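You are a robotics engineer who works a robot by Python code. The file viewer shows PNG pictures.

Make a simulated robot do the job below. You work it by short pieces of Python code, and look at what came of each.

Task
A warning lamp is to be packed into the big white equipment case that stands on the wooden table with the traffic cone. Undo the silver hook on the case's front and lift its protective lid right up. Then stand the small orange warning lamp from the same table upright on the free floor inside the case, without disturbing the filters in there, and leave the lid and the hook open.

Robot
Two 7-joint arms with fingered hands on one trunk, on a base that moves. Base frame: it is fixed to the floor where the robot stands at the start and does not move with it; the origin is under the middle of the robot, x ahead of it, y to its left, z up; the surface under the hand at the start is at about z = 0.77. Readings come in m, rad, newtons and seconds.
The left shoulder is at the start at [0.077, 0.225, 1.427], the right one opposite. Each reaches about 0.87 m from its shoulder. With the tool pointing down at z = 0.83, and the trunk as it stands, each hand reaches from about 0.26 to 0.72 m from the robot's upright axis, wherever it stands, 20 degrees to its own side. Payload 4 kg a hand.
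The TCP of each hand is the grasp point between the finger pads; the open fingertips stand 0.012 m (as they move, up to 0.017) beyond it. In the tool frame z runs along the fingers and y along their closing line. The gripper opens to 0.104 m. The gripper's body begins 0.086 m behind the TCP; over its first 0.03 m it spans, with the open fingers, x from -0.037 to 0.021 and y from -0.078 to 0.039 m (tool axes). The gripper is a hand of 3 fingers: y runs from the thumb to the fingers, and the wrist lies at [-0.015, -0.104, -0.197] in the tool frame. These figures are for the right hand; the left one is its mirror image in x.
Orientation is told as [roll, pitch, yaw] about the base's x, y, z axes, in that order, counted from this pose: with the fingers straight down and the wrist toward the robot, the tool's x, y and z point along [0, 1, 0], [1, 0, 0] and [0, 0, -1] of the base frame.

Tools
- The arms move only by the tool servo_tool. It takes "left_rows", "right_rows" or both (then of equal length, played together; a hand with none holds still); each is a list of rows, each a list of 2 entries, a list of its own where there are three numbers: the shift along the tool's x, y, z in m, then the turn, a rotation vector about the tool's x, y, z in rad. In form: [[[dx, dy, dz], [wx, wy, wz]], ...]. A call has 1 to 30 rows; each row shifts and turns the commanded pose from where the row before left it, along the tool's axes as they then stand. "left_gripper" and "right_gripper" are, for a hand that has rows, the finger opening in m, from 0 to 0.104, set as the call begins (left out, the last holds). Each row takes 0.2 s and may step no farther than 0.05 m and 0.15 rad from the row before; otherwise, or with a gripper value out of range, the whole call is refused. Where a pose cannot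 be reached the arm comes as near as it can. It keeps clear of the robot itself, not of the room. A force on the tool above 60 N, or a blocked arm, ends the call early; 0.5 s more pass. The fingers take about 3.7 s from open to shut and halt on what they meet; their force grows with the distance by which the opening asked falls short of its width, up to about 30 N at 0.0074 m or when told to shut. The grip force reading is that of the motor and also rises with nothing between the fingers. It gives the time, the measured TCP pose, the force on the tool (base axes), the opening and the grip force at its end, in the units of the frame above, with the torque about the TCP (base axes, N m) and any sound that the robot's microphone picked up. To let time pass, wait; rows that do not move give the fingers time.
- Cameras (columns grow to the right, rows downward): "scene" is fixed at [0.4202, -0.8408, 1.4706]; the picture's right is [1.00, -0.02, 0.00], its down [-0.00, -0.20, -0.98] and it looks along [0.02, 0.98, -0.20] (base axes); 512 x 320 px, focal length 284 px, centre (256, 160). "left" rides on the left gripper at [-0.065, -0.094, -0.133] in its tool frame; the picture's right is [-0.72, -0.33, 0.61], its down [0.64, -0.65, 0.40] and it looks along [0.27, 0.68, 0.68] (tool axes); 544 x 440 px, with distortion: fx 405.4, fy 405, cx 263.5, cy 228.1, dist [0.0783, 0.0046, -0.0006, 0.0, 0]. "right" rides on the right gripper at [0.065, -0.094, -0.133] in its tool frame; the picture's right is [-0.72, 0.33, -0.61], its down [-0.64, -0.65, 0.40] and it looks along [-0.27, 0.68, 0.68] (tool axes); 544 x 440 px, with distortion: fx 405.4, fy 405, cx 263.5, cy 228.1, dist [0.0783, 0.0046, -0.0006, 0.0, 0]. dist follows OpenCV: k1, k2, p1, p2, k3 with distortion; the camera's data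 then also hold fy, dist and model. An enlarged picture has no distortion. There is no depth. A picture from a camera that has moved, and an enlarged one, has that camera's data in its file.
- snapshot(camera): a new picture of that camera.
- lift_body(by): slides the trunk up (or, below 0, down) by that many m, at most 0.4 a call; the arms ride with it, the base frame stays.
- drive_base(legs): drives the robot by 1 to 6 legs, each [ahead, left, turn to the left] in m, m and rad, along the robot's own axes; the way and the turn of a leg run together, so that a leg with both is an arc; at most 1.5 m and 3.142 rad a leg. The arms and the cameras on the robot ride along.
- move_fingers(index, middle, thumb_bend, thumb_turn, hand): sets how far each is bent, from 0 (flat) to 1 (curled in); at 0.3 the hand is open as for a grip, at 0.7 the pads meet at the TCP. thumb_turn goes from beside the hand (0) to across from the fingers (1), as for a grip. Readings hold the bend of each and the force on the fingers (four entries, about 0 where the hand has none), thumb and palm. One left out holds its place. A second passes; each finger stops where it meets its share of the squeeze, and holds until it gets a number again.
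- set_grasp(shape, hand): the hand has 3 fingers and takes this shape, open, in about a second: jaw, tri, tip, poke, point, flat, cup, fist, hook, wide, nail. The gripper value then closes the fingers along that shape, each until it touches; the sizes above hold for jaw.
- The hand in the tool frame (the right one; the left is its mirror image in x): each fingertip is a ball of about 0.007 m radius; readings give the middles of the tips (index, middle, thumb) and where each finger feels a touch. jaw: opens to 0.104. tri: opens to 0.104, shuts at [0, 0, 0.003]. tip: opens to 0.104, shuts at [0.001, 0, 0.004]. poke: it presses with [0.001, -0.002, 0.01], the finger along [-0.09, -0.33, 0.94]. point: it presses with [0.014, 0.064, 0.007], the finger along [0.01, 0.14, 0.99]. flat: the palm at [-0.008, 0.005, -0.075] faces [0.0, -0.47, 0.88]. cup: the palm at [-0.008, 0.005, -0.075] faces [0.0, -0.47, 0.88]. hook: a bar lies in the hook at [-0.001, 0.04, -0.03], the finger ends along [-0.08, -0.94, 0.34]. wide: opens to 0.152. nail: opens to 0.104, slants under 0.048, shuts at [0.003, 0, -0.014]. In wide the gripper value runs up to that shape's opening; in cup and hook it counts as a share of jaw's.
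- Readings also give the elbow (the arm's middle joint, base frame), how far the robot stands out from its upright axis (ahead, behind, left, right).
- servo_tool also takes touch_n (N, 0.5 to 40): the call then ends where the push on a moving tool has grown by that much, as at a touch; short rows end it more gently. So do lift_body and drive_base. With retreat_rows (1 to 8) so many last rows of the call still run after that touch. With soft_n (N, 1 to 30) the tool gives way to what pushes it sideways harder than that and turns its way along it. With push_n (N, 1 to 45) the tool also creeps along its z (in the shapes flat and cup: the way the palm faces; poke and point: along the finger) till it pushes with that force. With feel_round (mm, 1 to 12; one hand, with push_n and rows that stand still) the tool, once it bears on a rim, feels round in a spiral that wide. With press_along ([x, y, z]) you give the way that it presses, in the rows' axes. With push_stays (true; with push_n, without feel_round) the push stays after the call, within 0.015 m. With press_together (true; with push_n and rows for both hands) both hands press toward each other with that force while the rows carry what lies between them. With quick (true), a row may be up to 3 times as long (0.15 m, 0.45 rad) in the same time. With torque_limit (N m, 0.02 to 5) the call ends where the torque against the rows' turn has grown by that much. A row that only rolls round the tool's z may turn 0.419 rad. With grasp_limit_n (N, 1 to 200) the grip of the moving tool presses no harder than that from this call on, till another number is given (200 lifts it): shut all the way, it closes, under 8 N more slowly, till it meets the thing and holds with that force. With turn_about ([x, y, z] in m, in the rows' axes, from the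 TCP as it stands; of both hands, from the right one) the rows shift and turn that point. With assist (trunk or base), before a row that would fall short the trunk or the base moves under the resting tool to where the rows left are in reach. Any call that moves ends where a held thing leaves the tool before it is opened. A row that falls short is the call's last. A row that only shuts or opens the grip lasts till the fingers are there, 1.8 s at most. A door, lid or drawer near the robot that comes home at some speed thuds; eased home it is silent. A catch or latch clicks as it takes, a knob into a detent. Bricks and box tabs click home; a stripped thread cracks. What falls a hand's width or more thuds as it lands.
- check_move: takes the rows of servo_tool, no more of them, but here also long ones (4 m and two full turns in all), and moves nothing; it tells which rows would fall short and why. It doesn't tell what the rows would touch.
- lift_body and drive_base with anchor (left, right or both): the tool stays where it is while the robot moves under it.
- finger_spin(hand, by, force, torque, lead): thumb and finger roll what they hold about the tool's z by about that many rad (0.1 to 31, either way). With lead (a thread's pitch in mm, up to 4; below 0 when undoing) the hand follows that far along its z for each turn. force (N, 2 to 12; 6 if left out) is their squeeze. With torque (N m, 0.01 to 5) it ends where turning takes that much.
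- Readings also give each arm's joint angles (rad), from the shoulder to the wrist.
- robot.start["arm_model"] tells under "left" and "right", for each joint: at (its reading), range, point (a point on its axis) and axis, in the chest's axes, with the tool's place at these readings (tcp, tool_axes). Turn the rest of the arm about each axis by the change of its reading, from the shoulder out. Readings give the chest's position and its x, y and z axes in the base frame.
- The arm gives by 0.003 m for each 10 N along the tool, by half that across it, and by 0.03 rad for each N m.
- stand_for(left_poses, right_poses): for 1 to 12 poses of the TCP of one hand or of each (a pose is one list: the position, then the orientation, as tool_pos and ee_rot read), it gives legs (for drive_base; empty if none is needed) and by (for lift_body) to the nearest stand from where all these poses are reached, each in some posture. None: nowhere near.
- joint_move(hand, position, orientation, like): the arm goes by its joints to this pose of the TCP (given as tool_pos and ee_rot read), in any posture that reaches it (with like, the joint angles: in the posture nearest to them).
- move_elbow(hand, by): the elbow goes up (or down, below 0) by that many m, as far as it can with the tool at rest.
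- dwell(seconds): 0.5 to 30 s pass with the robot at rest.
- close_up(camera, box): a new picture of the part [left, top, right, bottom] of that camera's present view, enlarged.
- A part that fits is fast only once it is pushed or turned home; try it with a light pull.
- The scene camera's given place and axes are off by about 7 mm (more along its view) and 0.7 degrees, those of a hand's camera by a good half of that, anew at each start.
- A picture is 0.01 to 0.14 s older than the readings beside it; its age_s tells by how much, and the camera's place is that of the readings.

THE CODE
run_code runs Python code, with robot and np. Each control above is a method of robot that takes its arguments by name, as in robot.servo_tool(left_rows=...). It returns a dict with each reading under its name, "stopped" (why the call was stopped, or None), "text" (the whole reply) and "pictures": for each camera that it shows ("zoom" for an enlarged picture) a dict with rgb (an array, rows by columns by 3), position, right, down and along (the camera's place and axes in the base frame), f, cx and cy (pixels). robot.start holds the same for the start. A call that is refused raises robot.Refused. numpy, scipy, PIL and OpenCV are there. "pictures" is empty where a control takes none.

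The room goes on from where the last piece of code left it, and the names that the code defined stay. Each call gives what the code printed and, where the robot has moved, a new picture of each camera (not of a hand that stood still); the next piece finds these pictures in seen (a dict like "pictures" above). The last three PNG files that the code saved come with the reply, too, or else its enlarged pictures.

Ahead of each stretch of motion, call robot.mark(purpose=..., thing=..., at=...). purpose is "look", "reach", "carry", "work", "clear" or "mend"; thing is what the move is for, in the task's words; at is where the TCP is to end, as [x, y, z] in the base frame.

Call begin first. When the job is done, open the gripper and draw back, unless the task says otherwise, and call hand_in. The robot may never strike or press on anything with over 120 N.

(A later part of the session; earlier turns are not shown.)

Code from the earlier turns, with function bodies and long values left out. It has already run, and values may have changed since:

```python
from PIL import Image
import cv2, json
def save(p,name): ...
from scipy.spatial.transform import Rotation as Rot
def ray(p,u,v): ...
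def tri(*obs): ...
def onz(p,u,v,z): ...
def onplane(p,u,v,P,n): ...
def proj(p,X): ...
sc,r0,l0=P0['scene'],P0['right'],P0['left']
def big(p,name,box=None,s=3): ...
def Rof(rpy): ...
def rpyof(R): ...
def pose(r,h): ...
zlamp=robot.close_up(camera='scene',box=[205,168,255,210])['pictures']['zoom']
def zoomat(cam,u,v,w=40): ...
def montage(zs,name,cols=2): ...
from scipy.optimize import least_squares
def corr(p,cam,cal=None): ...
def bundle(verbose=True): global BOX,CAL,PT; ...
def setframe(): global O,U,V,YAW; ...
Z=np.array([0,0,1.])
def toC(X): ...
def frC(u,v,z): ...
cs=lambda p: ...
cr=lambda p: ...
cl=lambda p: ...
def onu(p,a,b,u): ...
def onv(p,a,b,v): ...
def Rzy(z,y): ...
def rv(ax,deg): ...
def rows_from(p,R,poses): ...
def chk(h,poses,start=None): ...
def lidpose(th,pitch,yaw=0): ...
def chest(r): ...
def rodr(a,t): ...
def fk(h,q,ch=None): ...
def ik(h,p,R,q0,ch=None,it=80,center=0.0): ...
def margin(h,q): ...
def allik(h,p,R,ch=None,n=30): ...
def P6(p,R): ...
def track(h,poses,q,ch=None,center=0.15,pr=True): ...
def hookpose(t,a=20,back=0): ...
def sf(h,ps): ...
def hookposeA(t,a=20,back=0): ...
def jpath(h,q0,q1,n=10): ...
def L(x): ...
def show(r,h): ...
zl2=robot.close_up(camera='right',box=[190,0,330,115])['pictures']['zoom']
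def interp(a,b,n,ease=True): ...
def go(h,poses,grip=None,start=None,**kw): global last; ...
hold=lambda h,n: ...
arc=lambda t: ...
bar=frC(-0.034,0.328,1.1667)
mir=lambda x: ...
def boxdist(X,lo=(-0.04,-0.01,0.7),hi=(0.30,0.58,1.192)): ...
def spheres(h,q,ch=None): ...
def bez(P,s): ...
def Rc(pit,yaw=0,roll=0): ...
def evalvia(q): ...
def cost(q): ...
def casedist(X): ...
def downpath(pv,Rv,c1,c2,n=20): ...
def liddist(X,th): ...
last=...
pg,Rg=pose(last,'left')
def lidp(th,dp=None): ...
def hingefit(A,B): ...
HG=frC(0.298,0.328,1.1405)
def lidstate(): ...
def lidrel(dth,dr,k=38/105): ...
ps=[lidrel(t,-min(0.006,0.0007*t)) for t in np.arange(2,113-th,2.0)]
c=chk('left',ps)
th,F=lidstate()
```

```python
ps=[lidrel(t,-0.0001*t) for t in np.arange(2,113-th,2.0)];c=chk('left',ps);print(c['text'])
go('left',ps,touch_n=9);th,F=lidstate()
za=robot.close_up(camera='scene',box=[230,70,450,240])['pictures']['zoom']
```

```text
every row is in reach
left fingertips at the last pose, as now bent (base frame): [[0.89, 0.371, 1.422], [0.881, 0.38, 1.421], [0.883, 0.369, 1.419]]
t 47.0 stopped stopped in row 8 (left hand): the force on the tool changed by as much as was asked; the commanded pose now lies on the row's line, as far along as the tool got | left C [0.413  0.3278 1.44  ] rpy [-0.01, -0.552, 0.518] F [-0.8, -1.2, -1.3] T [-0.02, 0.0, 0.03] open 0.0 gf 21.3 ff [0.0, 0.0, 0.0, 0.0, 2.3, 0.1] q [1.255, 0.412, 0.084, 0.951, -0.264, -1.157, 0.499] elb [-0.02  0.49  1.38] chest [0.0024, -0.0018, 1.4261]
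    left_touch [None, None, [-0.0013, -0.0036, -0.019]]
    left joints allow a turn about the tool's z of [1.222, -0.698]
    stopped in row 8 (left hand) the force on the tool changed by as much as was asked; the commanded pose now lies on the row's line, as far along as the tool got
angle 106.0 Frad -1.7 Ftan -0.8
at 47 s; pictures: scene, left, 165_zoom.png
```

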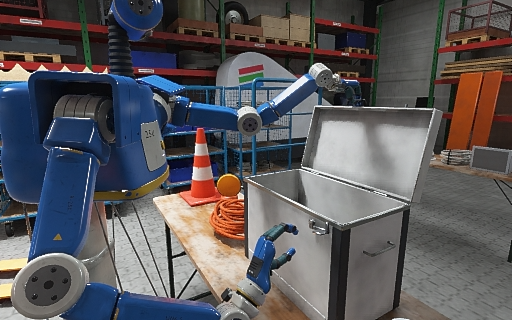

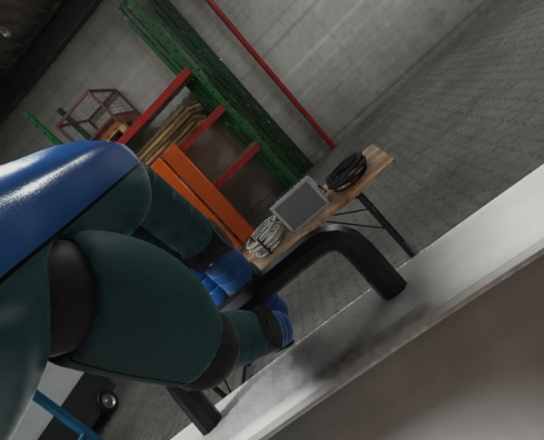

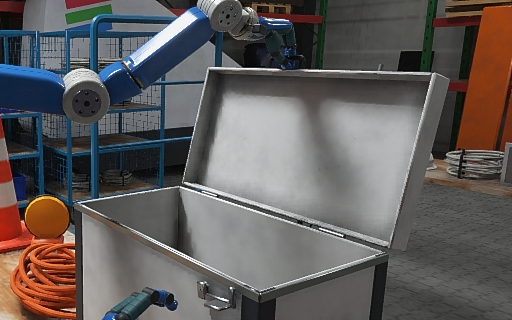

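```python
c1=onv(cs(za),433,76,-0.005);print('lid angle',np.degrees(np.arctan2(c1[2]-1.142,0.300-c1[0])))
ps=[lidrel(t,0.0002*t) for t in np.arange(1,8.1,1.0)];c=chk('left',ps);print(c['text'])
go('left',ps,touch_n=6);th,F=lidstate()
za=robot.close_up(camera='scene',box=[230,70,450,240])['pictures']['zoom']
```

```text
lid angle 102.83333030114386
every row is in reach
left fingertips at the last pose, as now bent (base frame): [[0.899, 0.376, 1.42], [0.887, 0.383, 1.418], [0.891, 0.374, 1.418]]
t 48.6 stopped stopped in row 5 (left hand): the force on the tool changed by as much as was asked; the commanded pose now lies on the row's line, as far along as the tool got | left C [0.4303 0.3252 1.4334] rpy [-0.002, -0.529, 0.514] F [-1.2, -1.3, -3.2] T [0.05, -0.1, 0.03] open 0.0011 gf 3.2 ff [0.0, 0.0, 0.0, 0.0, 3.1, 0.0] q [1.314, 0.422, 0.084, 0.801, -0.262, -1.087, 0.506] elb [-0.01  0.48  1.41] chest [0.0036, 0.0004, 1.4266]
    left_touch [None, None, [-0.0013, -0.0154, -0.0328]]
    left joints allow a turn about the tool's z of [0.873, -0.349]
    stopped in row 5 (left hand) the force on the tool changed by as much as was asked; the commanded pose now lies on the row's line, as far along as the tool got
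angle 109.2 Frad -3.6 Ftan -0.3
at 49 s; pictures: scene, left, 169_zoom.png
```

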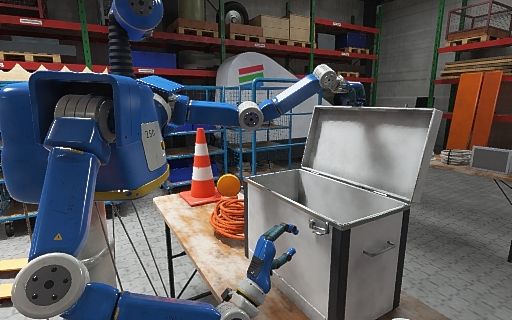

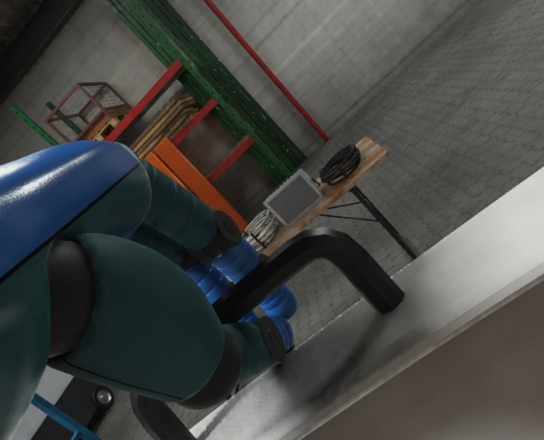

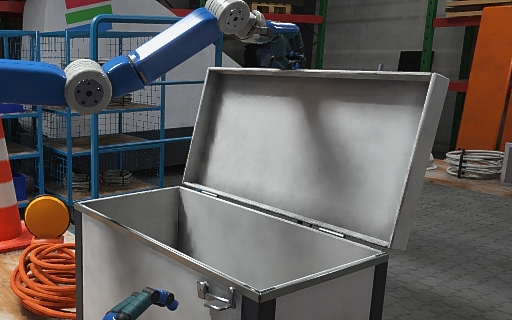

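```python
p,R=pose(last,'left')
a=np.radians(103.1);nL=-U*np.cos(a)+Z*np.sin(a);tL=np.cross(V,nL)
barO=frC(0.3998,toC(p)[1],1.4617)
print((p-barO)@tL,(p-barO)@nL,last['left_fingertips'])
tn=lambda t,n:barO+tL*t+nL*n
robot.mark(purpose='clear',thing='protective lid',at=L(tn(-0.07,0.02)))
go('left',[(tn(t,n),R) for t,n in ((0.033,-0.0203),(0.027,-0.0195),(0.020,-0.018),(0.014,-0.016),(0.011,-0.0148))])
if np.linalg.norm(last['left_contact_force'])<10:
    ps=[]
    for k in range(1,11):
        s=k/10;yth=-0.003-0.0265*s
        ps.append((tn(0.011-0.024*s,-0.019+0.003*s)-R[:,1]*yth-R[:,2]*0.003,R))
    e=ps[-1][0]
    ps+=[(e-tL*d+nL*h,R) for d,h in ((0.006,0.001),(0.016,0.002),(0.03,0.004),(0.046,0.007),(0.06,0.010),(0.07,0.012))]
    go('left',ps,grip=0.046)
za=robot.close_up(camera='scene',box=[230,70,450,240])['pictures']['zoom']
```

```text
0.036129230715905764 -0.02064862306380722 [[-0.007, 0.0064, 0.0043], [0.0114, 0.0017, 0.0031], [-0.0001, -0.0066, 0.0011]]
t 50.3 stopped None | left C [0.4071 0.3297 1.4445] rpy [-0.001, -0.523, 0.517] F [-0.9, 2.7, -0.3] T [-0.11, -0.07, 0.12] open 0.0 gf 21.4 ff [9.0, 0.0, 0.1, 0.1, 17.2, 0.1] q [1.265, 0.414, 0.091, 0.963, -0.253, -1.204, 0.478] elb [-0.01  0.49  1.39] chest [0.0031, 0.0007, 1.4266]
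    left_touch [[-0.0123, 0.0079, -0.0119], None, [0.0004, 0.0002, -0.0063]]
    left joints allow a turn about the tool's z of [1.222, -0.698]
t 54.8 stopped None | left C [0.3462 0.3241 1.4921] rpy [-0.008, -0.526, 0.52] F [0.6, -0.3, -0.6] T [-0.02, -0.01, 0.02] open 0.0459 gf 0.2 ff [0.1, 0.1, 0.0, 0.1, 0.0, 0.0] q [1.244, 0.386, 0.084, 1.236, -0.26, -1.445, 0.436] elb [-0.02  0.48  1.38] chest [0.0032, 0.0002, 1.4266]
    left joints allow a turn about the tool's z of [1.571, -1.047]
at 55 s; pictures: scene, left, 173_zoom.png
```

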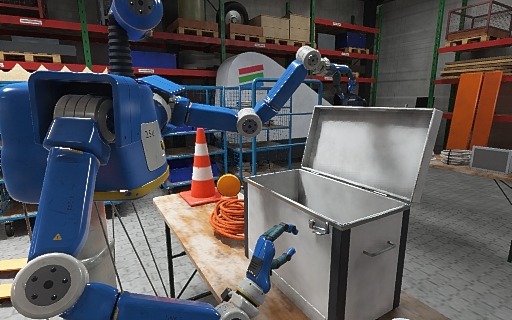

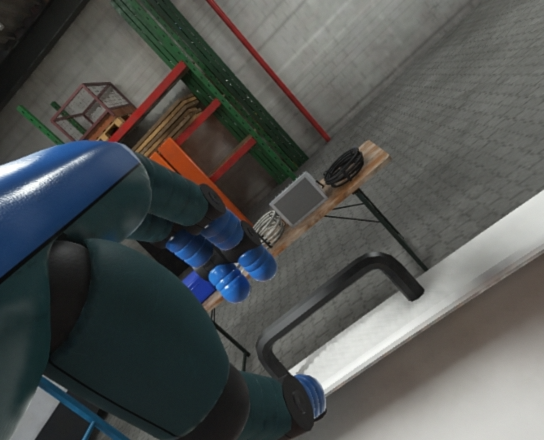

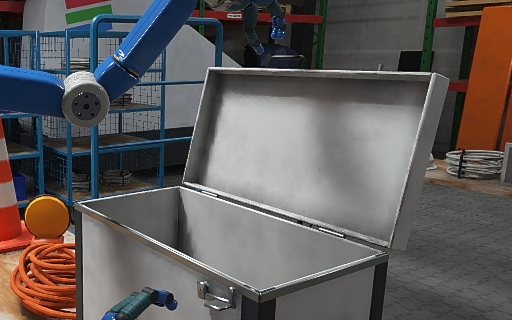

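```python
CAMP={'left':np.array([-0.065,-0.094,-0.133]),'right':np.array([0.065,-0.094,-0.133])}
CAMR={'left':np.array([[-0.72,-0.33,0.61],[0.64,-0.65,0.40],[0.27,0.68,0.68]]),'right':np.array([[-0.72,0.33,-0.61],[-0.64,-0.65,0.40],[-0.27,0.68,0.68]])}
mask=np.ones((440,544),np.uint8);cv2.fillPoly(mask,[np.array([(0,160),(130,135),(262,212),(240,265),(245,365),(335,420),(335,440),(0,440)])],0)
gu,gv=np.meshgrid(np.linspace(0.02,0.27,8),np.linspace(0.02,0.52,14));G=np.array([frC(a,b,0.80) for a,b in zip(gu.ravel(),gv.ravel())])
def vis(h,p,R):
    c=p+R@CAMP[h];d=(G-c)@R@CAMR[h].T
    x=263.5+415*d[:,0]/d[:,2];y=228+415*d[:,1]/d[:,2]
    ok=(d[:,2]>0)&(x>=0)&(x<543)&(y>=0)&(y<439)
    xi=np.clip(x if h=='left' else 527-x,0,543).astype(int);ok&=mask[np.clip(y,0,439).astype(int),xi]>0
    cc=toC(c);s=(1.142-0.80)/(cc[2]-0.80);iu=gu.ravel()+(cc[0]-gu.ravel())*s;iv=gv.ravel()+(cc[1]-gv.ravel())*s
    ok&=(iu>0)&(iu<0.287)&(iv>0)&(iv<0.537)
    return ok.mean()
pn,Rn=pose(last,'left');qn=np.array(last['left_joint angles'])
lampP=np.array([0.269,0.877,1.10]);lampR=Rzy(-Z,[0,1,0])
out=[]
for u in (0.05,0.1,0.15,0.2,0.25):
 for v in (0.3,0.38,0.46,0.54,0.62):
  for z in (1.3,1.4,1.5):
   for pit in (75,90,105,120):
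    for yaw in (-60,-40,-20,0,20,40):
     for ro in (-20,0,20):
        p=frC(u,v,z);R=Rc(pit,yaw,ro);f=vis('left',p,R)
        if f>0.8:
            ang=Rot.from_matrix(Rn.T@R).magnitude()+Rot.from_matrix(R.T@lampR).magnitude();ln=np.linalg.norm(p-pn)+np.linalg.norm(p-lampP)
            out.append((ln+0.3*ang-1.0*f,u,v,z,pit,yaw,ro,f,ang,ln))
out.sort();print(Rot.from_matrix(Rn.T@lampR).magnitude(),np.linalg.norm(pn-lampP))
for o in out[:25]:
    p=frC(*o[1:4]);R=Rc(*o[4:7]);print(np.round(o,2),chk('left',[(p,R)])['text'].split('\n')[0][:120])
```

```text
1.1658786372494139 0.86411671086723
[  0.57   0.15   0.46   1.5  120.    40.   -20.     0.98   1.94   0.97] every row is in reach
[  0.6    0.1    0.46   1.5  120.    40.   -20.     1.     1.94   1.02] every row is in reach
[  0.6    0.2    0.46   1.5  120.    40.   -20.     0.91   1.94   0.93] every row is in reach
[  0.6    0.2    0.46   1.5  120.    20.   -20.     0.96   2.09   0.93] every row is in reach
[  0.61   0.25   0.3    1.5  120.    40.     0.     0.93   1.87   0.97] left hand would fall short: row 1 (row 1: the arm is stretched; short by 0.031 m and 0.401 rad; no clear posture reaches
[  0.61   0.15   0.46   1.5  120.    20.   -20.     0.99   2.09   0.97] every row is in reach
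[  0.62   0.25   0.46   1.5  120.    20.   -20.     0.91   2.09   0.9 ] every row is in reach
[  0.63   0.15   0.46   1.4  120.    40.   -20.     0.89   1.94   0.94] every row is in reach
[  0.63   0.15   0.46   1.4  120.    20.   -20.     0.94   2.09   0.94] every row is in reach
[  0.63   0.2    0.46   1.4  120.    20.   -20.     0.9    2.09   0.9 ] every row is in reach
[  0.63   0.1    0.46   1.4  120.    40.   -20.     0.93   1.94   0.98] every row is in reach
[  0.64   0.1    0.46   1.4  120.    20.   -20.     0.97   2.09   0.98] every row is in reach
[  0.64   0.15   0.54   1.5  120.    20.   -20.     0.95   2.09   0.96] every row is in reach
[  0.64   0.1    0.46   1.5  120.    20.   -20.     1.     2.09   1.02] every row is in reach
[  0.64   0.2    0.54   1.5  120.    20.   -20.     0.91   2.09   0.93] every row is in reach
[  0.65   0.2    0.46   1.4  120.     0.   -20.     0.97   2.39   0.9 ] every row is in reach
[  0.65   0.25   0.46   1.5  120.     0.   -20.     0.97   2.39   0.9 ] every row is in reach
[  0.65   0.05   0.46   1.5  120.    40.   -20.     1.     1.94   1.07] every row is in reach
[  0.65   0.2    0.3    1.5  120.    40.     0.     0.93   1.87   1.02] every row is in reach
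[  0.66   0.2    0.46   1.5  120.     0.   -20.     0.99   2.39   0.93] every row is in reach
[  0.66   0.1    0.54   1.5  120.    20.   -20.     0.96   2.09   1.  ] every row is in reach
[  0.66   0.15   0.54   1.4  120.     0.   -20.     0.97   2.39   0.92] every row is in reach
[  0.67   0.2    0.54   1.5  120.     0.   -20.     0.97   2.39   0.93] every row is in reach
[  0.67   0.15   0.46   1.4  120.     0.   -20.     0.98   2.39   0.94] every row is in reach
[  0.67   0.25   0.3    1.4  120.    40.     0.     0.86   1.87   0.97] every row is in reach
at 55 s; pictures: scene
```

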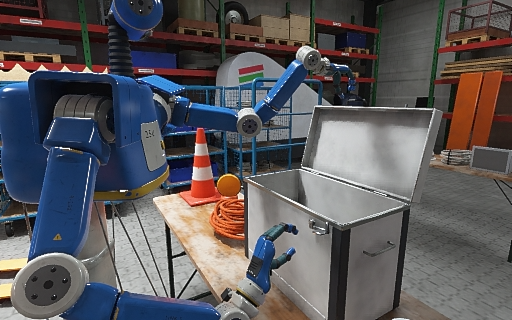

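```python
look=(frC(0.15,0.46,1.46),Rc(118,30,-20));print(vis('left',*look))
ps=interp((pn,Rn),look,13)
ps2=interp(look,(lampP+np.array([-0.02,-0.1,0.1]),lampR),13)
print(chk('left',ps+ps2)['text'])
for cen in (0.03,):
    qs=track('left',ps+ps2,qn,center=cen)
    print(np.array([[liddist(a,103.1)-r for a,r in spheres('left',qq)] for qq in qs]).min(0).round(3))
print(max(np.linalg.norm(r[1]) for r in rows_from(pn,Rn,ps)))
```

```text
0.9375
every row is in reach
left fingertips at the last pose, as now bent (base frame): [[0.257, 0.809, 1.196], [0.24, 0.809, 1.196], [0.251, 0.748, 1.197]]
   [ 1.24  0.38  0.11  1.25 -0.25 -1.49  0.44] m 0.51 e 0.0 elb [-0.02  0.48  1.38] wr [0.15 0.35 1.62]
   [ 1.24  0.37  0.14  1.29 -0.25 -1.57  0.44] m 0.44 e 0.0 elb [-0.02  0.48  1.38] wr [0.15 0.36 1.62]
   [ 1.24  0.37  0.18  1.33 -0.24 -1.66  0.44] m 0.35 e 0.0 elb [-0.02  0.48  1.38] wr [0.14 0.37 1.63]
   [ 1.24  0.36  0.23  1.37 -0.24 -1.76  0.45] m 0.25 e 0.0 elb [-0.02  0.48  1.38] wr [0.14 0.38 1.64]
   [ 1.24  0.34  0.29  1.41 -0.25 -1.86  0.45] m 0.15 e 0.0 elb [-0.02  0.47  1.37] wr [0.13 0.4  1.65]
   [ 1.25  0.33  0.35  1.45 -0.26 -1.96  0.45] m 0.04 e 0.0 elb [-0.02  0.47  1.38] wr [0.13 0.42 1.66]
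   [ 1.29  0.24  0.5   1.49 -0.41 -2.01  0.36] m 0.0 e 0.0115 elb [-0.03  0.45  1.38] wr [0.12 0.44 1.66]
   [ 1.41  0.08  0.78  1.54 -0.73 -2.01  0.17] m 0.0 e 0.0062 elb [-0.06  0.4   1.4 ] wr [0.12 0.46 1.66]
   [ 1.54 -0.    0.99  1.58 -0.95 -2.    0.05] m 0.0 e 0.0 elb [-0.08  0.37  1.43] wr [0.11 0.48 1.67]
   [ 1.65 -0.04  1.17  1.61 -1.11 -1.98 -0.02] m 0.03 e 0.0 elb [-0.09  0.36  1.46] wr [0.11 0.5  1.67]
   [ 1.75 -0.06  1.31  1.64 -1.24 -1.96 -0.07] m 0.05 e 0.0 elb [-0.1   0.35  1.48] wr [0.11 0.51 1.67]
   [ 1.83 -0.05  1.43  1.66 -1.34 -1.94 -0.1 ] m 0.07 e 0.0 elb [-0.11  0.35  1.51] wr [0.11 0.53 1.67]
   [ 1.91 -0.05  1.53  1.67 -1.43 -1.9  -0.12] m 0.1 e 0.0 elb [-0.11  0.35  1.53] wr [0.1  0.54 1.66]
   [ 1.94 -0.04  1.59  1.72 -1.5  -1.82 -0.18] m 0.18 e 0.0 elb [-0.12  0.35  1.54] wr [0.1  0.56 1.65]
   [ 1.95 -0.02  1.63  1.78 -1.54 -1.75 -0.24] m 0.26 e 0.0 elb [-0.11  0.35  1.54] wr [0.09 0.58 1.64]
   [ 1.94  0.02  1.66  1.84 -1.57 -1.67 -0.32] m 0.34 e 0.0 elb [-0.1   0.36  1.54] wr [0.08 0.61 1.62]
   [ 1.91  0.07  1.69  1.89 -1.57 -1.59 -0.39] m 0.42 e 0.0 elb [-0.09  0.37  1.54] wr [0.08 0.64 1.6 ]
   [ 1.87  0.13  1.7   1.93 -1.55 -1.51 -0.46] m 0.5 e 0.0 elb [-0.07  0.39  1.53] wr [0.07 0.67 1.58]
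   [ 1.81  0.2   1.73  1.95 -1.51 -1.43 -0.53] m 0.56 e 0.0 elb [-0.05  0.41  1.52] wr [0.06 0.71 1.56]
   [ 1.75  0.28  1.75  1.95 -1.44 -1.36 -0.58] m 0.56 e 0.0 elb [-0.04  0.44  1.51] wr [0.05 0.74 1.53]
   [ 1.67  0.37  1.78  1.93 -1.37 -1.29 -0.62] m 0.59 e 0.0 elb [-0.02  0.47  1.49] wr [0.05 0.78 1.5 ]
   [ 1.59  0.44  1.82  1.89 -1.29 -1.23 -0.65] m 0.63 e 0.0 elb [-0.01  0.5   1.47] wr [0.04 0.81 1.48]
   [ 1.5   0.52  1.86  1.83 -1.22 -1.17 -0.65] m 0.68 e 0.0 elb [0.   0.52 1.45] wr [0.04 0.84 1.45]
   [ 1.41  0.57  1.89  1.77 -1.15 -1.13 -0.64] m 0.68 e 0.0 elb [0.   0.55 1.42] wr [0.04 0.87 1.43]
   [ 1.33  0.62  1.92  1.71 -1.1  -1.09 -0.62] m 0.65 e 0.0 elb [0.   0.57 1.4 ] wr [0.04 0.89 1.41]
   [ 1.26  0.65  1.94  1.65 -1.06 -1.06 -0.59] m 0.63 e 0.0 elb [0.   0.59 1.39] wr [0.03 0.91 1.4 ]
[0.049 0.073 0.092 0.183 0.161 0.158 0.21  0.245 0.229 0.23 ]
0.10503197468268231
at 55 s; pictures: scene
```

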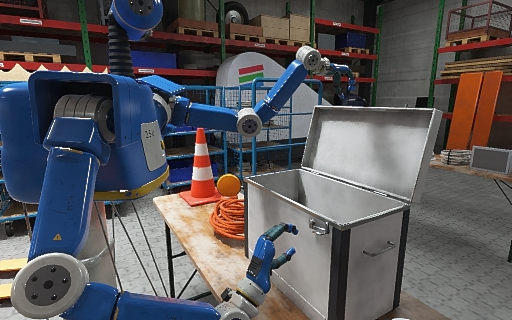

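```python
def swivel(h,p,R,q,ch=None,n=6,step=0.25):
    out=[]
    for sg in (-1,1):
        qq=q.copy();prev=None
        for k in range(n):
            x,Q,pts,axs=fk(h,qq,ch);J=np.r_[np.cross(axs,x-pts).T,axs.T];nv=np.linalg.svd(J)[2][-1]
            nv*=np.sign(nv[2])*sg if prev is None else np.sign(nv@prev);prev=nv
            qq,e=ik(h,p,R,qq+step*nv,ch)
            if e>1e-3 or margin(h,qq)<0.01: break
            out.append(qq)
    return sorted(out+[q],key=lambda q:q[2])
for prm in [(0.15,0.46,1.46,118,30,-20),(0.17,0.48,1.42,115,10,-20),(0.15,0.48,1.40,112,0,-20)]:
    look=(frC(*prm[:3]),Rc(*prm[3:]));print(prm,vis('left',*look))
    q,e=ik('left',*look,[1.3,1.6,-0.8,1.7,1.2,-1.5,1.2],center=0.2)
    for qq in swivel('left',*look,q,n=4,step=0.4):
        path=[qn*(1-s)+qq*s for s in np.linspace(0,1,15)]
        d=min(min(liddist(a,103.1)-r for a,r in spheres('left',x)) for x in path)
        T=np.array([fk('left',x)[0] for x in path]);dd=look[0]-pn;dev=max(np.linalg.norm(x-pn-np.clip((x-pn)@dd/(dd@dd),0,1)*dd) for x in T)
        print('  ',qq.round(2),round(margin('left',qq),2),toC(fk('left',qq)[2][3]).round(2),'clear',round(d,3),'dev',round(dev,3),'zmin',T[:,2].min().round(3))
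```

```text
(0.15, 0.46, 1.46, 118, 30, -20) 0.9375
   [ 2.57  1.53 -2.39  1.66  2.06 -1.22  1.42] 0.17 [-0.12  0.76  1.64] clear 0.067 dev 0.263 zmin 1.46
   [ 2.35  1.59 -2.09  1.67  1.97 -1.31  1.47] 0.47 [-0.11  0.77  1.62] clear 0.067 dev 0.228 zmin 1.46
   [ 2.12  1.62 -1.79  1.67  1.9  -1.38  1.5 ] 0.62 [-0.1   0.78  1.6 ] clear 0.067 dev 0.191 zmin 1.46
   [ 1.88  1.62 -1.49  1.67  1.84 -1.46  1.52] 0.55 [-0.09  0.78  1.58] clear 0.067 dev 0.154 zmin 1.46
   [ 1.64  1.61 -1.19  1.67  1.79 -1.53  1.54] 0.48 [-0.08  0.78  1.56] clear 0.067 dev 0.116 zmin 1.46
   [ 1.41  1.56 -0.88  1.66  1.72 -1.62  1.55] 0.39 [-0.07  0.77  1.53] clear 0.067 dev 0.079 zmin 1.46
   [ 1.21  1.47 -0.59  1.65  1.62 -1.74  1.56] 0.27 [-0.05  0.77  1.5 ] clear 0.067 dev 0.047 zmin 1.46
   [ 1.08  1.33 -0.33  1.64  1.47 -1.89  1.56] 0.12 [-0.04  0.75  1.46] clear 0.062 dev 0.025 zmin 1.46
(0.17, 0.48, 1.42, 115, 10, -20) 0.8928571428571429
   [ 2.33  1.58 -2.23  1.58  2.09 -1.16  0.97] 0.33 [-0.11  0.77  1.61] clear 0.067 dev 0.208 zmin 1.42
   [ 2.1   1.62 -1.93  1.59  2.01 -1.23  1.01] 0.63 [-0.1   0.78  1.59] clear 0.067 dev 0.173 zmin 1.42
   [ 1.86  1.64 -1.63  1.59  1.94 -1.3   1.05] 0.71 [-0.09  0.78  1.57] clear 0.067 dev 0.135 zmin 1.42
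   [ 1.62  1.63 -1.32  1.59  1.88 -1.37  1.07] 0.64 [-0.08  0.78  1.55] clear 0.067 dev 0.098 zmin 1.42
   [ 1.39  1.6  -1.02  1.59  1.81 -1.45  1.09] 0.56 [-0.07  0.78  1.53] clear 0.063 dev 0.063 zmin 1.42
   [ 1.18  1.53 -0.72  1.58  1.72 -1.54  1.11] 0.46 [-0.06  0.78  1.5 ] clear 0.048 dev 0.033 zmin 1.42
   [ 1.01  1.42 -0.44  1.57  1.59 -1.68  1.12] 0.33 [-0.05  0.77  1.47] clear 0.03 dev 0.023 zmin 1.42
   [ 0.92  1.26 -0.19  1.56  1.43 -1.84  1.11] 0.17 [-0.03  0.75  1.43] clear 0.013 dev 0.029 zmin 1.42
(0.15, 0.48, 1.4, 112, 0, -20) 0.9375
   [ 2.22  1.66 -2.11  1.69  2.03 -1.13  0.87] 0.46 [-0.11  0.79  1.59] clear 0.067 dev 0.2 zmin 1.4
   [ 1.98  1.68 -1.81  1.7   1.97 -1.19  0.9 ] 0.76 [-0.1   0.79  1.57] clear 0.067 dev 0.164 zmin 1.4
   [ 1.73  1.69 -1.51  1.7   1.93 -1.25  0.93] 0.76 [-0.1   0.8   1.56] clear 0.067 dev 0.126 zmin 1.4
   [ 1.48  1.68 -1.21  1.7   1.88 -1.31  0.95] 0.7 [-0.09  0.8   1.54] clear 0.067 dev 0.088 zmin 1.4
   [ 1.24  1.64 -0.9   1.69  1.82 -1.38  0.97] 0.63 [-0.08  0.8   1.52] clear 0.065 dev 0.054 zmin 1.4
   [ 1.03  1.56 -0.61  1.68  1.74 -1.48  0.99] 0.53 [-0.07  0.8   1.49] clear 0.044 dev 0.032 zmin 1.4
   [ 0.88  1.44 -0.34  1.67  1.61 -1.62  1.  ] 0.38 [-0.06  0.78  1.45] clear 0.024 dev 0.033 zmin 1.4
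   [ 0.81  1.26 -0.11  1.66  1.45 -1.8   0.99] 0.2 [-0.04  0.76  1.41] clear 0.006 dev 0.037 zmin 1.4
at 55 s; pictures: none, as the robot has not moved
```

```python
look=(frC(0.14,0.46,1.46),Rc(119,25,-20));print(vis('left',*look))
q,e=ik('left',*look,[1.64,1.61,-1.19,1.67,1.79,-1.53,1.54])
robot.mark(purpose='look',thing='free floor inside the case',at=L(look[0]))
last=robot.joint_move(hand='left',position=L(look[0]),orientation=L(rpyof(look[1])),like=L(q));show(last,'left')
```

```text
0.9732142857142857
t 58.7 stopped None | left C [0.1397 0.4612 1.4605] rpy [-0.391, 0.474, 0.766] F [0.0, -0.3, 0.6] T [-0.03, -0.01, 0.02] open 0.0459 gf 0.0 ff [0.0, 0.0, 0.1, 0.1, 0.1, 0.0] q [1.625, 1.616, -1.164, 1.672, 1.836, -1.538, 1.45] elb [-0.08  0.78  1.55] chest [0.002, -0.0012, 1.4256]
at 59 s; pictures: scene, left
```

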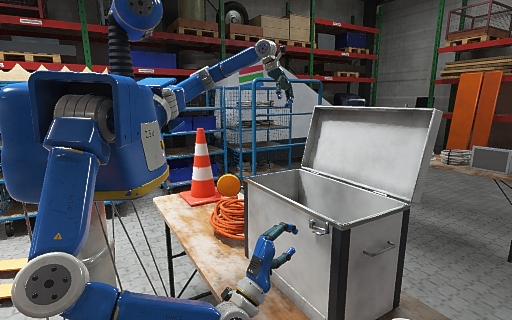

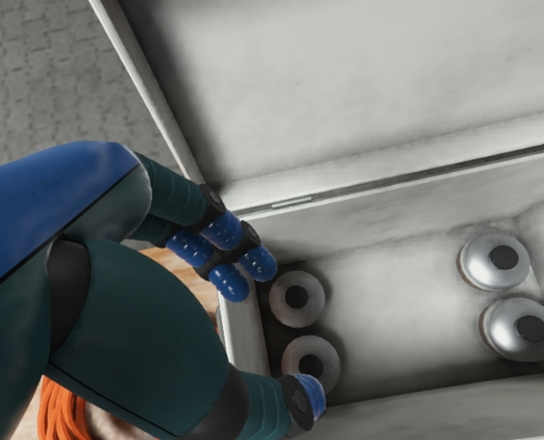

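```python
l4=seen['left'];zin=robot.close_up(camera='left',box=[240,195,544,440])['pictures']['zoom']
im=cv2.resize(zin['rgb'],None,fx=2,fy=2,interpolation=cv2.INTER_CUBIC)
def line(im,p,a,b,col,s=2):
    A=proj(p,frC(*a))*s;B=proj(p,frC(*b))*s;cv2.line(im,tuple(int(x) for x in A),tuple(int(x) for x in B),col,1)
for z,col in ((0.785,(255,0,0)),(1.141,(0,255,0))):
    c=[(0,0,z),(0.287,0,z),(0.287,0.537,z),(0,0.537,z)]
    for i in range(4): line(im,cl(zin),c[i],c[(i+1)%4],col)
Image.fromarray(im).save('in.png')
for z in (0.785,0.83,0.87):
    print(z,[toC(onz(cl(l4),*p,z))[:2].round(3) for p in [(296,297),(310,367),(503,257),(531,328),(332,297),(342,362),(458,262),(479,330)]])
print('back floor edge',[onu(cl(l4),*p,0.285) for p in [(340,254),(400,241),(514,217)]])
```

```text
0.785 [array([0.214, 0.46 ]), array([0.077, 0.461]), array([0.213, 0.048]), array([0.077, 0.047]), array([0.2  , 0.388]), array([0.075, 0.398]), array([0.22, 0.13]), array([0.088, 0.135])]
0.83 [array([0.21 , 0.459]), array([0.08, 0.46]), array([0.209, 0.069]), array([0.08 , 0.068]), array([0.196, 0.391]), array([0.078, 0.401]), array([0.216, 0.147]), array([0.091, 0.151])]
0.87 [array([0.206, 0.458]), array([0.082, 0.46 ]), array([0.205, 0.088]), array([0.083, 0.087]), array([0.193, 0.394]), array([0.081, 0.403]), array([0.211, 0.162]), array([0.093, 0.166])]
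back floor edge [array([0.285 , 0.3499, 0.7757]), array([0.285 , 0.2256, 0.7841]), array([0.285 , 0.0074, 0.795 ])]
at 59 s; pictures: in.png
```

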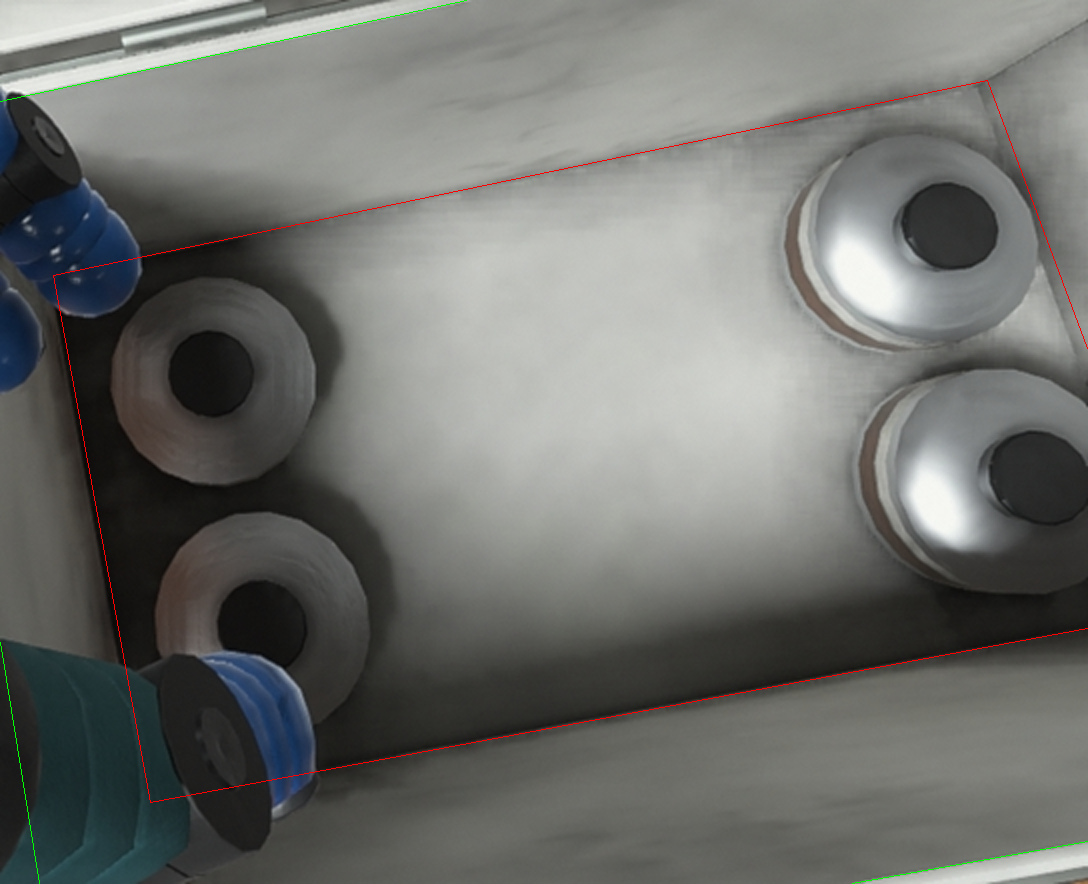

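```python
pn,Rn=pose(last,'left');qn=np.array(last['left_joint angles'])
above=(np.array([0.268,0.85,1.24]),lampR)
ps=interp((pn,Rn),above,17)
print(chk('left',ps)['text'],max(np.linalg.norm(r[0]) for r in rows_from(pn,Rn,ps)))
qs=track('left',ps,qn,center=0.03,pr=False);print(qs[-1],np.array([[liddist(a,103.1)-r for a,r in spheres('left',qq)] for qq in qs]).min(0).round(3))
cp,cR=chest(last);ch=(cp-Z*0.12,cR)
pick=(np.array([0.269,0.877,0.97]),lampR)
q1=track('left',interp((above[0]-Z*0.12,lampR),pick,3),qs[-1],ch,center=0.03)
for yawp in (-90,-60,-30):
    print(yawp)
    Rp=Rc(90,yawp)
    seq=interp(pick,(pick[0]+Z*0.3,lampR),3)+interp((pick[0]+Z*0.3,lampR),(frC(0.13,0.7,1.42),Rc(90,(60+yawp)/2)),4)+interp((frC(0.13,0.7,1.42),Rc(90,(60+yawp)/2)),(frC(0.143,0.27,1.42),Rp),4)+interp((frC(0.143,0.27,1.42),Rp),(frC(0.143,0.27,0.98),Rp),5)
    q2=track('left',seq,q1[-1],ch,center=0.03)
    print(np.array([[liddist(a,103.1)-r for a,r in spheres('left',qq,ch)] for qq in q2]).min(0).round(3))
```

```text
every row is in reach
left fingertips at the last pose, as now bent (base frame): [[0.275, 0.878, 1.234], [0.258, 0.878, 1.234], [0.269, 0.817, 1.235]] 0.04618527830018857
[ 0.9831  2.0816 -1.6817  1.2646  1.5554 -0.7953  1.1796] [0.15  0.253 0.167 0.238 0.231 0.411 0.406 0.358 0.32  0.294]
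   [ 0.91  2.   -1.74  1.21  1.59 -0.68  1.22] m 0.57 e 0.0 elb [-0.18  0.86  1.41] wr [0.09 0.97 1.27]
   [ 0.8   1.85 -1.79  1.09  1.68 -0.54  1.24] m 0.71 e 0.0 elb [-0.15  0.86  1.38] wr [0.1  0.98 1.21]
   [ 0.68  1.73 -1.78  0.96  1.77 -0.47  1.21] m 0.79 e 0.0 elb [-0.13  0.85  1.34] wr [0.1  0.99 1.17]
-90
   [ 0.79  1.91 -1.69  1.08  1.71 -0.63  1.13] m 0.65 e 0.0 elb [-0.16  0.86  1.39] wr [0.1  0.99 1.26]
   [ 0.93  2.06 -1.51  1.07  1.66 -0.92  0.96] m 0.51 e 0.0 elb [-0.19  0.86  1.43] wr [0.1  0.99 1.38]
   [ 1.02  2.07 -1.3   0.94  1.57 -1.16  0.81] m 0.5 e 0.0 elb [-0.19  0.86  1.43] wr [0.1  0.99 1.47]
   [ 1.07  2.22 -1.24  1.27  1.6  -1.16  0.74] m 0.34 e 0.0 elb [-0.24  0.87  1.46] wr [0.07 0.93 1.5 ]
   [ 1.17  2.3  -1.11  1.52  1.68 -1.23  0.55] m 0.26 e 0.0 elb [-0.26  0.87  1.46] wr [0.05 0.86 1.54]
   [ 1.27  2.23 -0.95  1.63  1.79 -1.35  0.36] m 0.33 e 0.0 elb [-0.25  0.87  1.45] wr [0.03 0.79 1.59]
   [ 1.32  2.1  -0.81  1.63  1.83 -1.47  0.26] m 0.46 e 0.0 elb [-0.21  0.86  1.45] wr [0.03 0.74 1.62]
   [ 1.35  1.92 -0.74  1.65  1.85 -1.5   0.21] m 0.51 e 0.0 elb [-0.16  0.84  1.44] wr [0.05 0.68 1.62]
   [ 1.45  1.56 -0.7   1.56  1.82 -1.56  0.07] m 0.45 e 0.0 elb [-0.07  0.78  1.42] wr [0.08 0.58 1.62]
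   [ 1.58  1.19 -0.76  1.31  1.81 -1.6  -0.19] m 0.41 e 0.0 elb [-0.02  0.67  1.42] wr [0.13 0.46 1.62]
   [ 1.7   0.91 -0.82  0.97  1.83 -1.63 -0.47] m 0.37 e 0.0 elb [-0.01  0.57  1.43] wr [0.16 0.37 1.62]
   [ 1.54  0.97 -0.82  1.18  1.83 -1.51 -0.43] m 0.5 e 0.0 elb [-0.    0.6   1.39] wr [0.16 0.37 1.55]
   [ 1.34  1.01 -0.83  1.36  1.79 -1.34 -0.43] m 0.67 e 0.0 elb [0.   0.63 1.34] wr [0.16 0.37 1.45]
   [ 1.15  1.   -0.87  1.44  1.72 -1.16 -0.47] m 0.84 e 0.0 elb [-0.    0.65  1.29] wr [0.16 0.37 1.34]
   [ 1.01  0.94 -0.92  1.41  1.65 -1.02 -0.54] m 0.98 e 0.0 elb [-0.01  0.65  1.24] wr [0.16 0.37 1.24]
   [ 0.93  0.87 -0.94  1.33  1.61 -0.94 -0.62] m 1.07 e 0.0 elb [-0.02  0.64  1.21] wr [0.16 0.37 1.18]
[-0.015 -0.015 -0.06  -0.035 -0.05   0.044 -0.001 -0.01  -0.012 -0.015]
-60
   [ 0.79  1.91 -1.69  1.08  1.71 -0.63  1.13] m 0.65 e 0.0 elb [-0.16  0.86  1.39] wr [0.1  0.99 1.26]
   [ 0.93  2.06 -1.51  1.07  1.66 -0.92  0.96] m 0.51 e 0.0 elb [-0.19  0.86  1.43] wr [0.1  0.99 1.38]
   [ 1.02  2.07 -1.3   0.94  1.57 -1.16  0.81] m 0.5 e 0.0 elb [-0.19  0.86  1.43] wr [0.1  0.99 1.47]
   [ 1.06  2.22 -1.23  1.27  1.57 -1.19  0.8 ] m 0.35 e 0.0 elb [-0.24  0.87  1.46] wr [0.08 0.93 1.5 ]
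   [ 1.14  2.29 -1.08  1.54  1.61 -1.28  0.71] m 0.28 e 0.0 elb [-0.26  0.87  1.46] wr [0.05 0.85 1.54]
   [ 1.21  2.22 -0.88  1.67  1.67 -1.41  0.61] m 0.34 e 0.0 elb [-0.24  0.87  1.46] wr [0.03 0.77 1.59]
   [ 1.24  2.09 -0.71  1.69  1.69 -1.54  0.57] m 0.47 e 0.0 elb [-0.21  0.86  1.45] wr [0.03 0.72 1.62]
   [ 1.27  1.88 -0.61  1.72  1.65 -1.61  0.57] m 0.4 e 0.0 elb [-0.15  0.84  1.43] wr [0.03 0.65 1.62]
   [ 1.41  1.52 -0.6   1.67  1.56 -1.68  0.51] m 0.33 e 0.0 elb [-0.07  0.77  1.41] wr [0.05 0.55 1.62]
   [ 1.55  1.2  -0.71  1.48  1.53 -1.63  0.34] m 0.37 e 0.0 elb [-0.02  0.67  1.42] wr [0.08 0.44 1.62]
   [ 1.66  0.97 -0.78  1.25  1.54 -1.57  0.15] m 0.43 e 0.0 elb [-0.01  0.6   1.42] wr [0.1  0.37 1.62]
   [ 1.51  1.03 -0.8   1.42  1.53 -1.46  0.21] m 0.55 e 0.0 elb [-0.    0.63  1.39] wr [0.1  0.37 1.55]
   [ 1.32  1.08 -0.85  1.59  1.45 -1.28  0.26] m 0.72 e 0.0 elb [-0.    0.65  1.34] wr [0.1  0.37 1.45]
   [ 1.14  1.07 -0.91  1.66  1.32 -1.1   0.3 ] m 0.85 e 0.0 elb [-0.01  0.67  1.3 ] wr [0.1  0.37 1.34]
   [ 1.01  1.01 -0.99  1.64  1.19 -0.94  0.31] m 0.88 e 0.0 elb [-0.01  0.67  1.25] wr [0.1  0.37 1.24]
   [ 0.92  0.95 -1.03  1.56  1.11 -0.83  0.3 ] m 0.95 e 0.0 elb [-0.02  0.66  1.22] wr [0.1  0.37 1.18]
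[-0.015 -0.015 -0.06  -0.035 -0.05   0.066  0.012 -0.005 -0.01  -0.015]
-30
   [ 0.79  1.91 -1.69  1.08  1.71 -0.63  1.13] m 0.65 e 0.0 elb [-0.16  0.86  1.39] wr [0.1  0.99 1.26]
   [ 0.93  2.06 -1.51  1.07  1.66 -0.92  0.96] m 0.51 e 0.0 elb [-0.19  0.86  1.43] wr [0.1  0.99 1.38]
   [ 1.02  2.07 -1.3   0.94  1.57 -1.16  0.81] m 0.5 e 0.0 elb [-0.19  0.86  1.43] wr [0.1  0.99 1.47]
   [ 1.05  2.21 -1.21  1.27  1.54 -1.22  0.86] m 0.36 e 0.0 elb [-0.23  0.87  1.45] wr [0.08 0.93 1.5 ]
   [ 1.11  2.27 -1.04  1.55  1.55 -1.35  0.86] m 0.3 e 0.0 elb [-0.25  0.87  1.46] wr [0.06 0.83 1.54]
   [ 1.15  2.19 -0.81  1.69  1.57 -1.52  0.85] m 0.37 e 0.0 elb [-0.23  0.87  1.46] wr [0.04 0.75 1.59]
   [ 1.17  2.03 -0.59  1.72  1.54 -1.69  0.84] m 0.32 e 0.0 elb [-0.19  0.86  1.45] wr [0.03 0.69 1.62]
   [ 1.25  1.78 -0.51  1.76  1.45 -1.82  0.89] m 0.19 e 0.0 elb [-0.12  0.82  1.42] wr [0.03 0.62 1.62]
   [ 1.44  1.44 -0.6   1.72  1.35 -1.89  0.89] m 0.12 e 0.0 elb [-0.05  0.75  1.41] wr [0.03 0.51 1.62]
   [ 1.61  1.16 -0.76  1.56  1.3  -1.8   0.82] m 0.21 e 0.0 elb [-0.02  0.66  1.42] wr [0.05 0.41 1.62]
   [ 1.71  0.96 -0.86  1.36  1.3  -1.69  0.7 ] m 0.32 e 0.0 elb [-0.01  0.59  1.44] wr [0.06 0.34 1.62]
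   [ 1.59  1.02 -0.91  1.53  1.29 -1.58  0.8 ] m 0.42 e 0.0 elb [-0.01  0.62  1.41] wr [0.06 0.34 1.55]
   [ 1.43  1.06 -0.98  1.69  1.2  -1.44  0.91] m 0.57 e 0.0 elb [-0.    0.64  1.37] wr [0.06 0.34 1.45]
   [ 1.26  1.05 -1.07  1.76  1.04 -1.28  1.01] m 0.73 e 0.0 elb [-0.    0.65  1.32] wr [0.06 0.34 1.34]
   [ 1.12  0.99 -1.15  1.73  0.86 -1.14  1.09] m 0.78 e 0.0 elb [-0.    0.65  1.27] wr [0.06 0.34 1.24]
   [ 1.04  0.93 -1.2   1.66  0.74 -1.05  1.13] m 0.85 e 0.0 elb [-0.01  0.64  1.24] wr [0.06 0.34 1.18]
[-0.015 -0.015 -0.06  -0.035 -0.05   0.063  0.016  0.004 -0.005 -0.015]
at 59 s; pictures: scene
```

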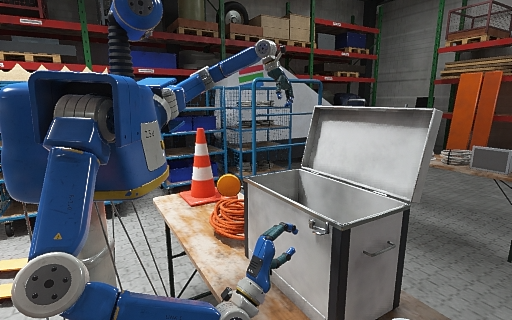

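```python
robot.mark(purpose='reach',thing='small orange warning lamp',at=L(pick[0]))
go('left',ps,grip=0.104)
l5=robot.snapshot(camera='left')['pictures']['left']
uv=proj(cl(l5),[0.269,0.877,0.92]);print(uv)
z5=zoomat('left',uv[0],uv[1],240)
```

```text
t 63.2 stopped None | left C [0.1506 1.0482 1.2386] rpy [0.0, 0.005, 1.57] F [-0.2, 0.2, -0.2] T [-0.02, -0.01, 0.03] open 0.104 gf 0.0 ff [0.0, 0.0, 0.0, 0.0, 0.1, 0.0] q [1.121, 2.105, -1.775, 1.295, 1.506, -0.824, 1.194] elb [-0.2   0.88  1.55] chest [0.0027, 0.0021, 1.4276]
    left joints allow a turn about the tool's z of [1.222, -1.222]
[457.1302 381.7827]
at 63 s; pictures: scene, left, 210_zoom.png
```

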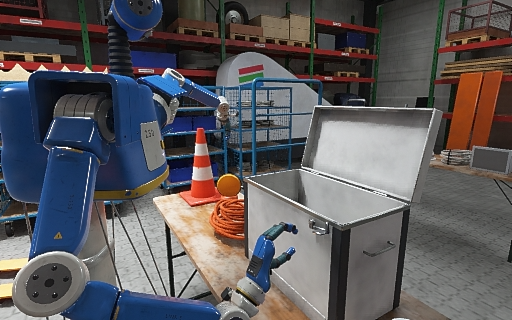

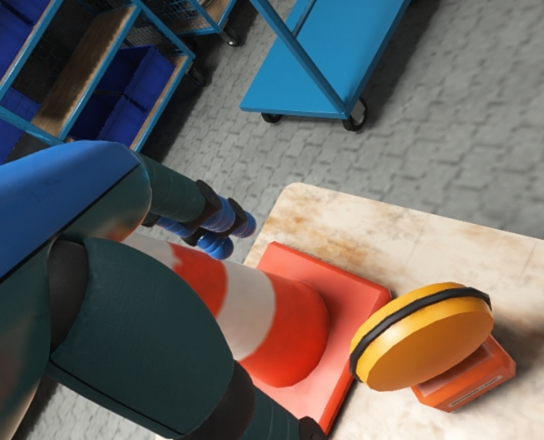

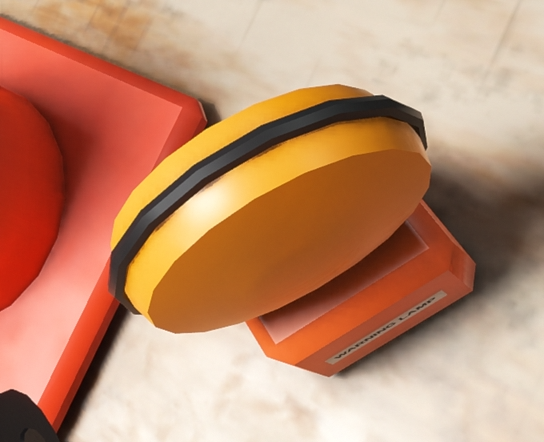

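```python
LOBS=[(cl(z5),'ring',[(116,275),(135,232),(165,201),(200,174),(270,131),(330,111),(380,105),(418,118)]),
(cl(z5),'face',[(149,315),(158,283),(190,247),(235,213),(290,181),(345,158),(395,150),(428,158),(432,185),(412,215),(375,248),(325,283),(270,311),(225,326),(185,333),(158,329)]),
(cs(zlamp),'ring',[(251,44),(157,132),(343,132),(185,69),(316,69)]),
(cs(zlamp),'face',[(162,135),(333,135),(248,62),(187,85),(310,87),(185,195),(310,195)]),
(cr(zl2),'face',[(103,15),(118,55),(150,87),(205,103),(260,90),(300,57),(321,12)]),
(cr(zl2),'ring',[(98,20),(130,83),(212,118),(280,95),(328,25)])]
def circ(x,kind):
    n=np.array([np.cos(x[3]),np.sin(x[3]),0]);e=np.cross(Z,n);a=np.linspace(0,2*np.pi,1500)
    c=x[:3]-(n*x[6] if kind=='face' else 0);r=x[5] if kind=='face' else x[4]
    return c+r*(np.outer(np.cos(a),e)+np.outer(np.sin(a),Z))
def lampfit(W):
    def res(x):
        r=[]
        for (p,k,pts),w in zip(LOBS,W):
            C=circ(x,k)
            for uv in pts:
                o,d=ray(p,*uv);r.append(w*np.linalg.norm(np.cross(C-o,d),axis=1).min())
        return np.array(r)
    s=least_squares(res,[0.269,0.877,0.939,1.57,0.077,0.07,0.025],diff_step=1e-4,x_scale=[1,1,1,10,1,1,1]);print(s.x,np.degrees(s.x[3]),np.abs(s.fun).max(),np.sqrt((s.fun**2).mean()));return s.x
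LX=lampfit([1,1,0.5,0.5,0.3,0.3])
print('base bottom front',onz(cl(z5),330,376,0.772),onz(cl(z5),473,290,0.772))
print('base top front',[ (onz(cl(z5),275,343,z),onz(cl(z5),428,249,z)) for z in (0.85,)])
```

```text
[0.2639 0.9279 0.9227 1.5538 0.0792 0.0717 0.0182] 89.0282112104915 0.002221427691393526 0.0007199391525350547
base bottom front [0.2155 0.8912 0.772 ] [0.3068 0.8898 0.772 ]
base top front [(array([0.2169, 0.8999, 0.85  ]), array([0.3068, 0.898 , 0.85  ]))]
at 63 s; pictures: none, as the robot has not moved
```

```python
print('leg',toC(onz(cs(sc),173,312,0.0)),'fork',toC(onz(cs(sc),52,258,0.08)),toC(onz(cs(sc),28,283,0.08)))
d=V*0.17
last=robot.drive_base(legs=[[float(d[0]),float(d[1]),0.0]],anchor='left');show(last,'left');print(last['robot x, y, heading'],toC(last['right_tool_pos']))
nl=np.array([np.cos(LX[3]),np.sin(LX[3]),0]);lampR=Rzy(-Z,nl)
pick=(np.array([LX[0]-0.001,LX[1],0.962]),lampR)
pn,Rn=pose(last,'left')
ps=interp((pn,Rn),(pick[0]+Z*0.085,lampR),9)
print(chk('left',ps+[pick])['text'])
track('left',ps[-1:]+[pick],last['left_joint angles'],center=0.03)
```

```text
leg [-0.1849  1.3074  0.    ] fork [-0.9738  2.4308  0.08  ] [-1.0974  2.0906  0.08  ]
t 67.5 stopped None | left C [0.148  1.0471 1.24  ] rpy [-0.003, 0.006, 1.574] F [-0.1, 0.5, -0.1] T [-0.05, -0.01, -0.02] open 0.104 gf 0.0 ff [0.0, 0.0, 0.0, 0.1, 0.0, 0.0] q [1.19, 2.117, -1.604, 1.785, 1.204, -1.169, 1.686] elb [-0.21  1.04  1.55] chest [-0.0837, 0.1455, 1.4252]
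[-0.0847, 0.1435, 0.008] [-0.1636  0.1765  1.1318]
every row is in reach
left fingertips at the last pose, as now bent (base frame): [[0.269, 0.987, 0.958], [0.252, 0.987, 0.957], [0.261, 0.868, 0.959]]
   [ 0.91  1.68 -1.87  1.26  1.21 -0.63  1.82] m 0.7 e 0.0 elb [-0.11  1.    1.47] wr [0.12 1.04 1.24]
   [ 0.73  1.45 -1.84  1.03  1.21 -0.52  1.9 ] m 0.72 e 0.0 elb [-0.09  0.98  1.4 ] wr [0.12 1.04 1.16]
at 68 s; pictures: scene, right, left
```

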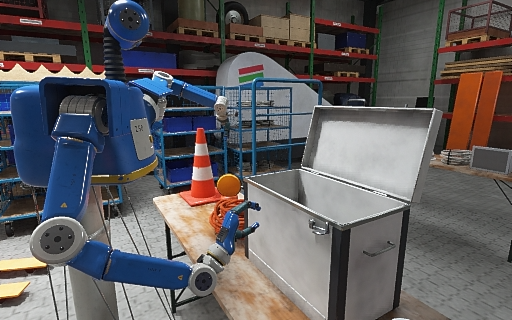

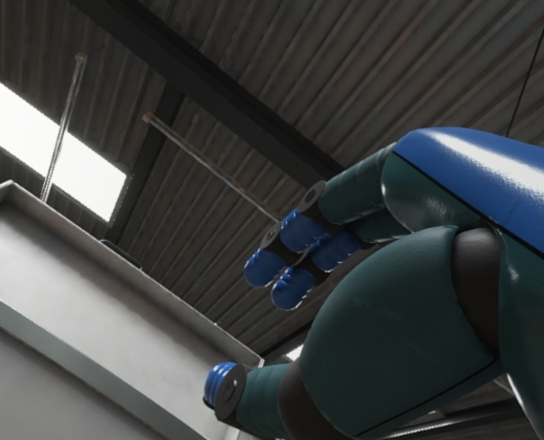

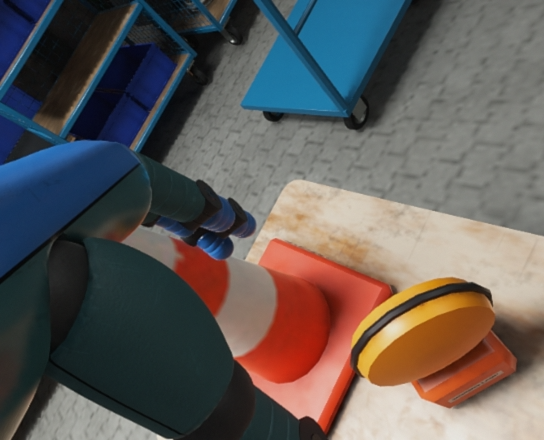

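```python
go('left',ps,grip=0.07)
l6=robot.snapshot(camera='left')['pictures']['left']
z6=robot.close_up(camera='left',box=[240,195,544,440])['pictures']['zoom']
def drawlamp(p,x,name,s=2):
    im=cv2.resize(p['rgb'],None,fx=s,fy=s,interpolation=cv2.INTER_CUBIC)
    for k,col in (('ring',(0,255,0)),('face',(0,0,255))):
        for X in circ(x,k)[::15]:
            uv=proj(p,X)*s;cv2.circle(im,(int(uv[0]),int(uv[1])),1,col,-1)
    Image.fromarray(im).save(name)
drawlamp(cl(z6),LX,'l6.png')
zs6=robot.close_up(camera='scene',box=[190,140,280,210])['pictures']['zoom'];save(zs6,'s6.png')
```

```text
t 69.9 stopped None | left C [0.184  1.1196 1.0458] rpy [0.004, -0.003, 1.556] F [0.5, -0.1, -0.5] T [0.04, 0.01, 0.03] open 0.0702 gf 0.0 ff [0.1, 0.0, 0.0, 0.0, 0.1, 0.1] q [0.864, 1.695, -1.813, 1.286, 1.178, -0.644, 1.838] elb [-0.11  1.01  1.47] chest [-0.0825, 0.1451, 1.4266]
    left joints allow a turn about the tool's z of [0.524, -1.047]
at 70 s; pictures: scene, left, l6.png, s6.png
```

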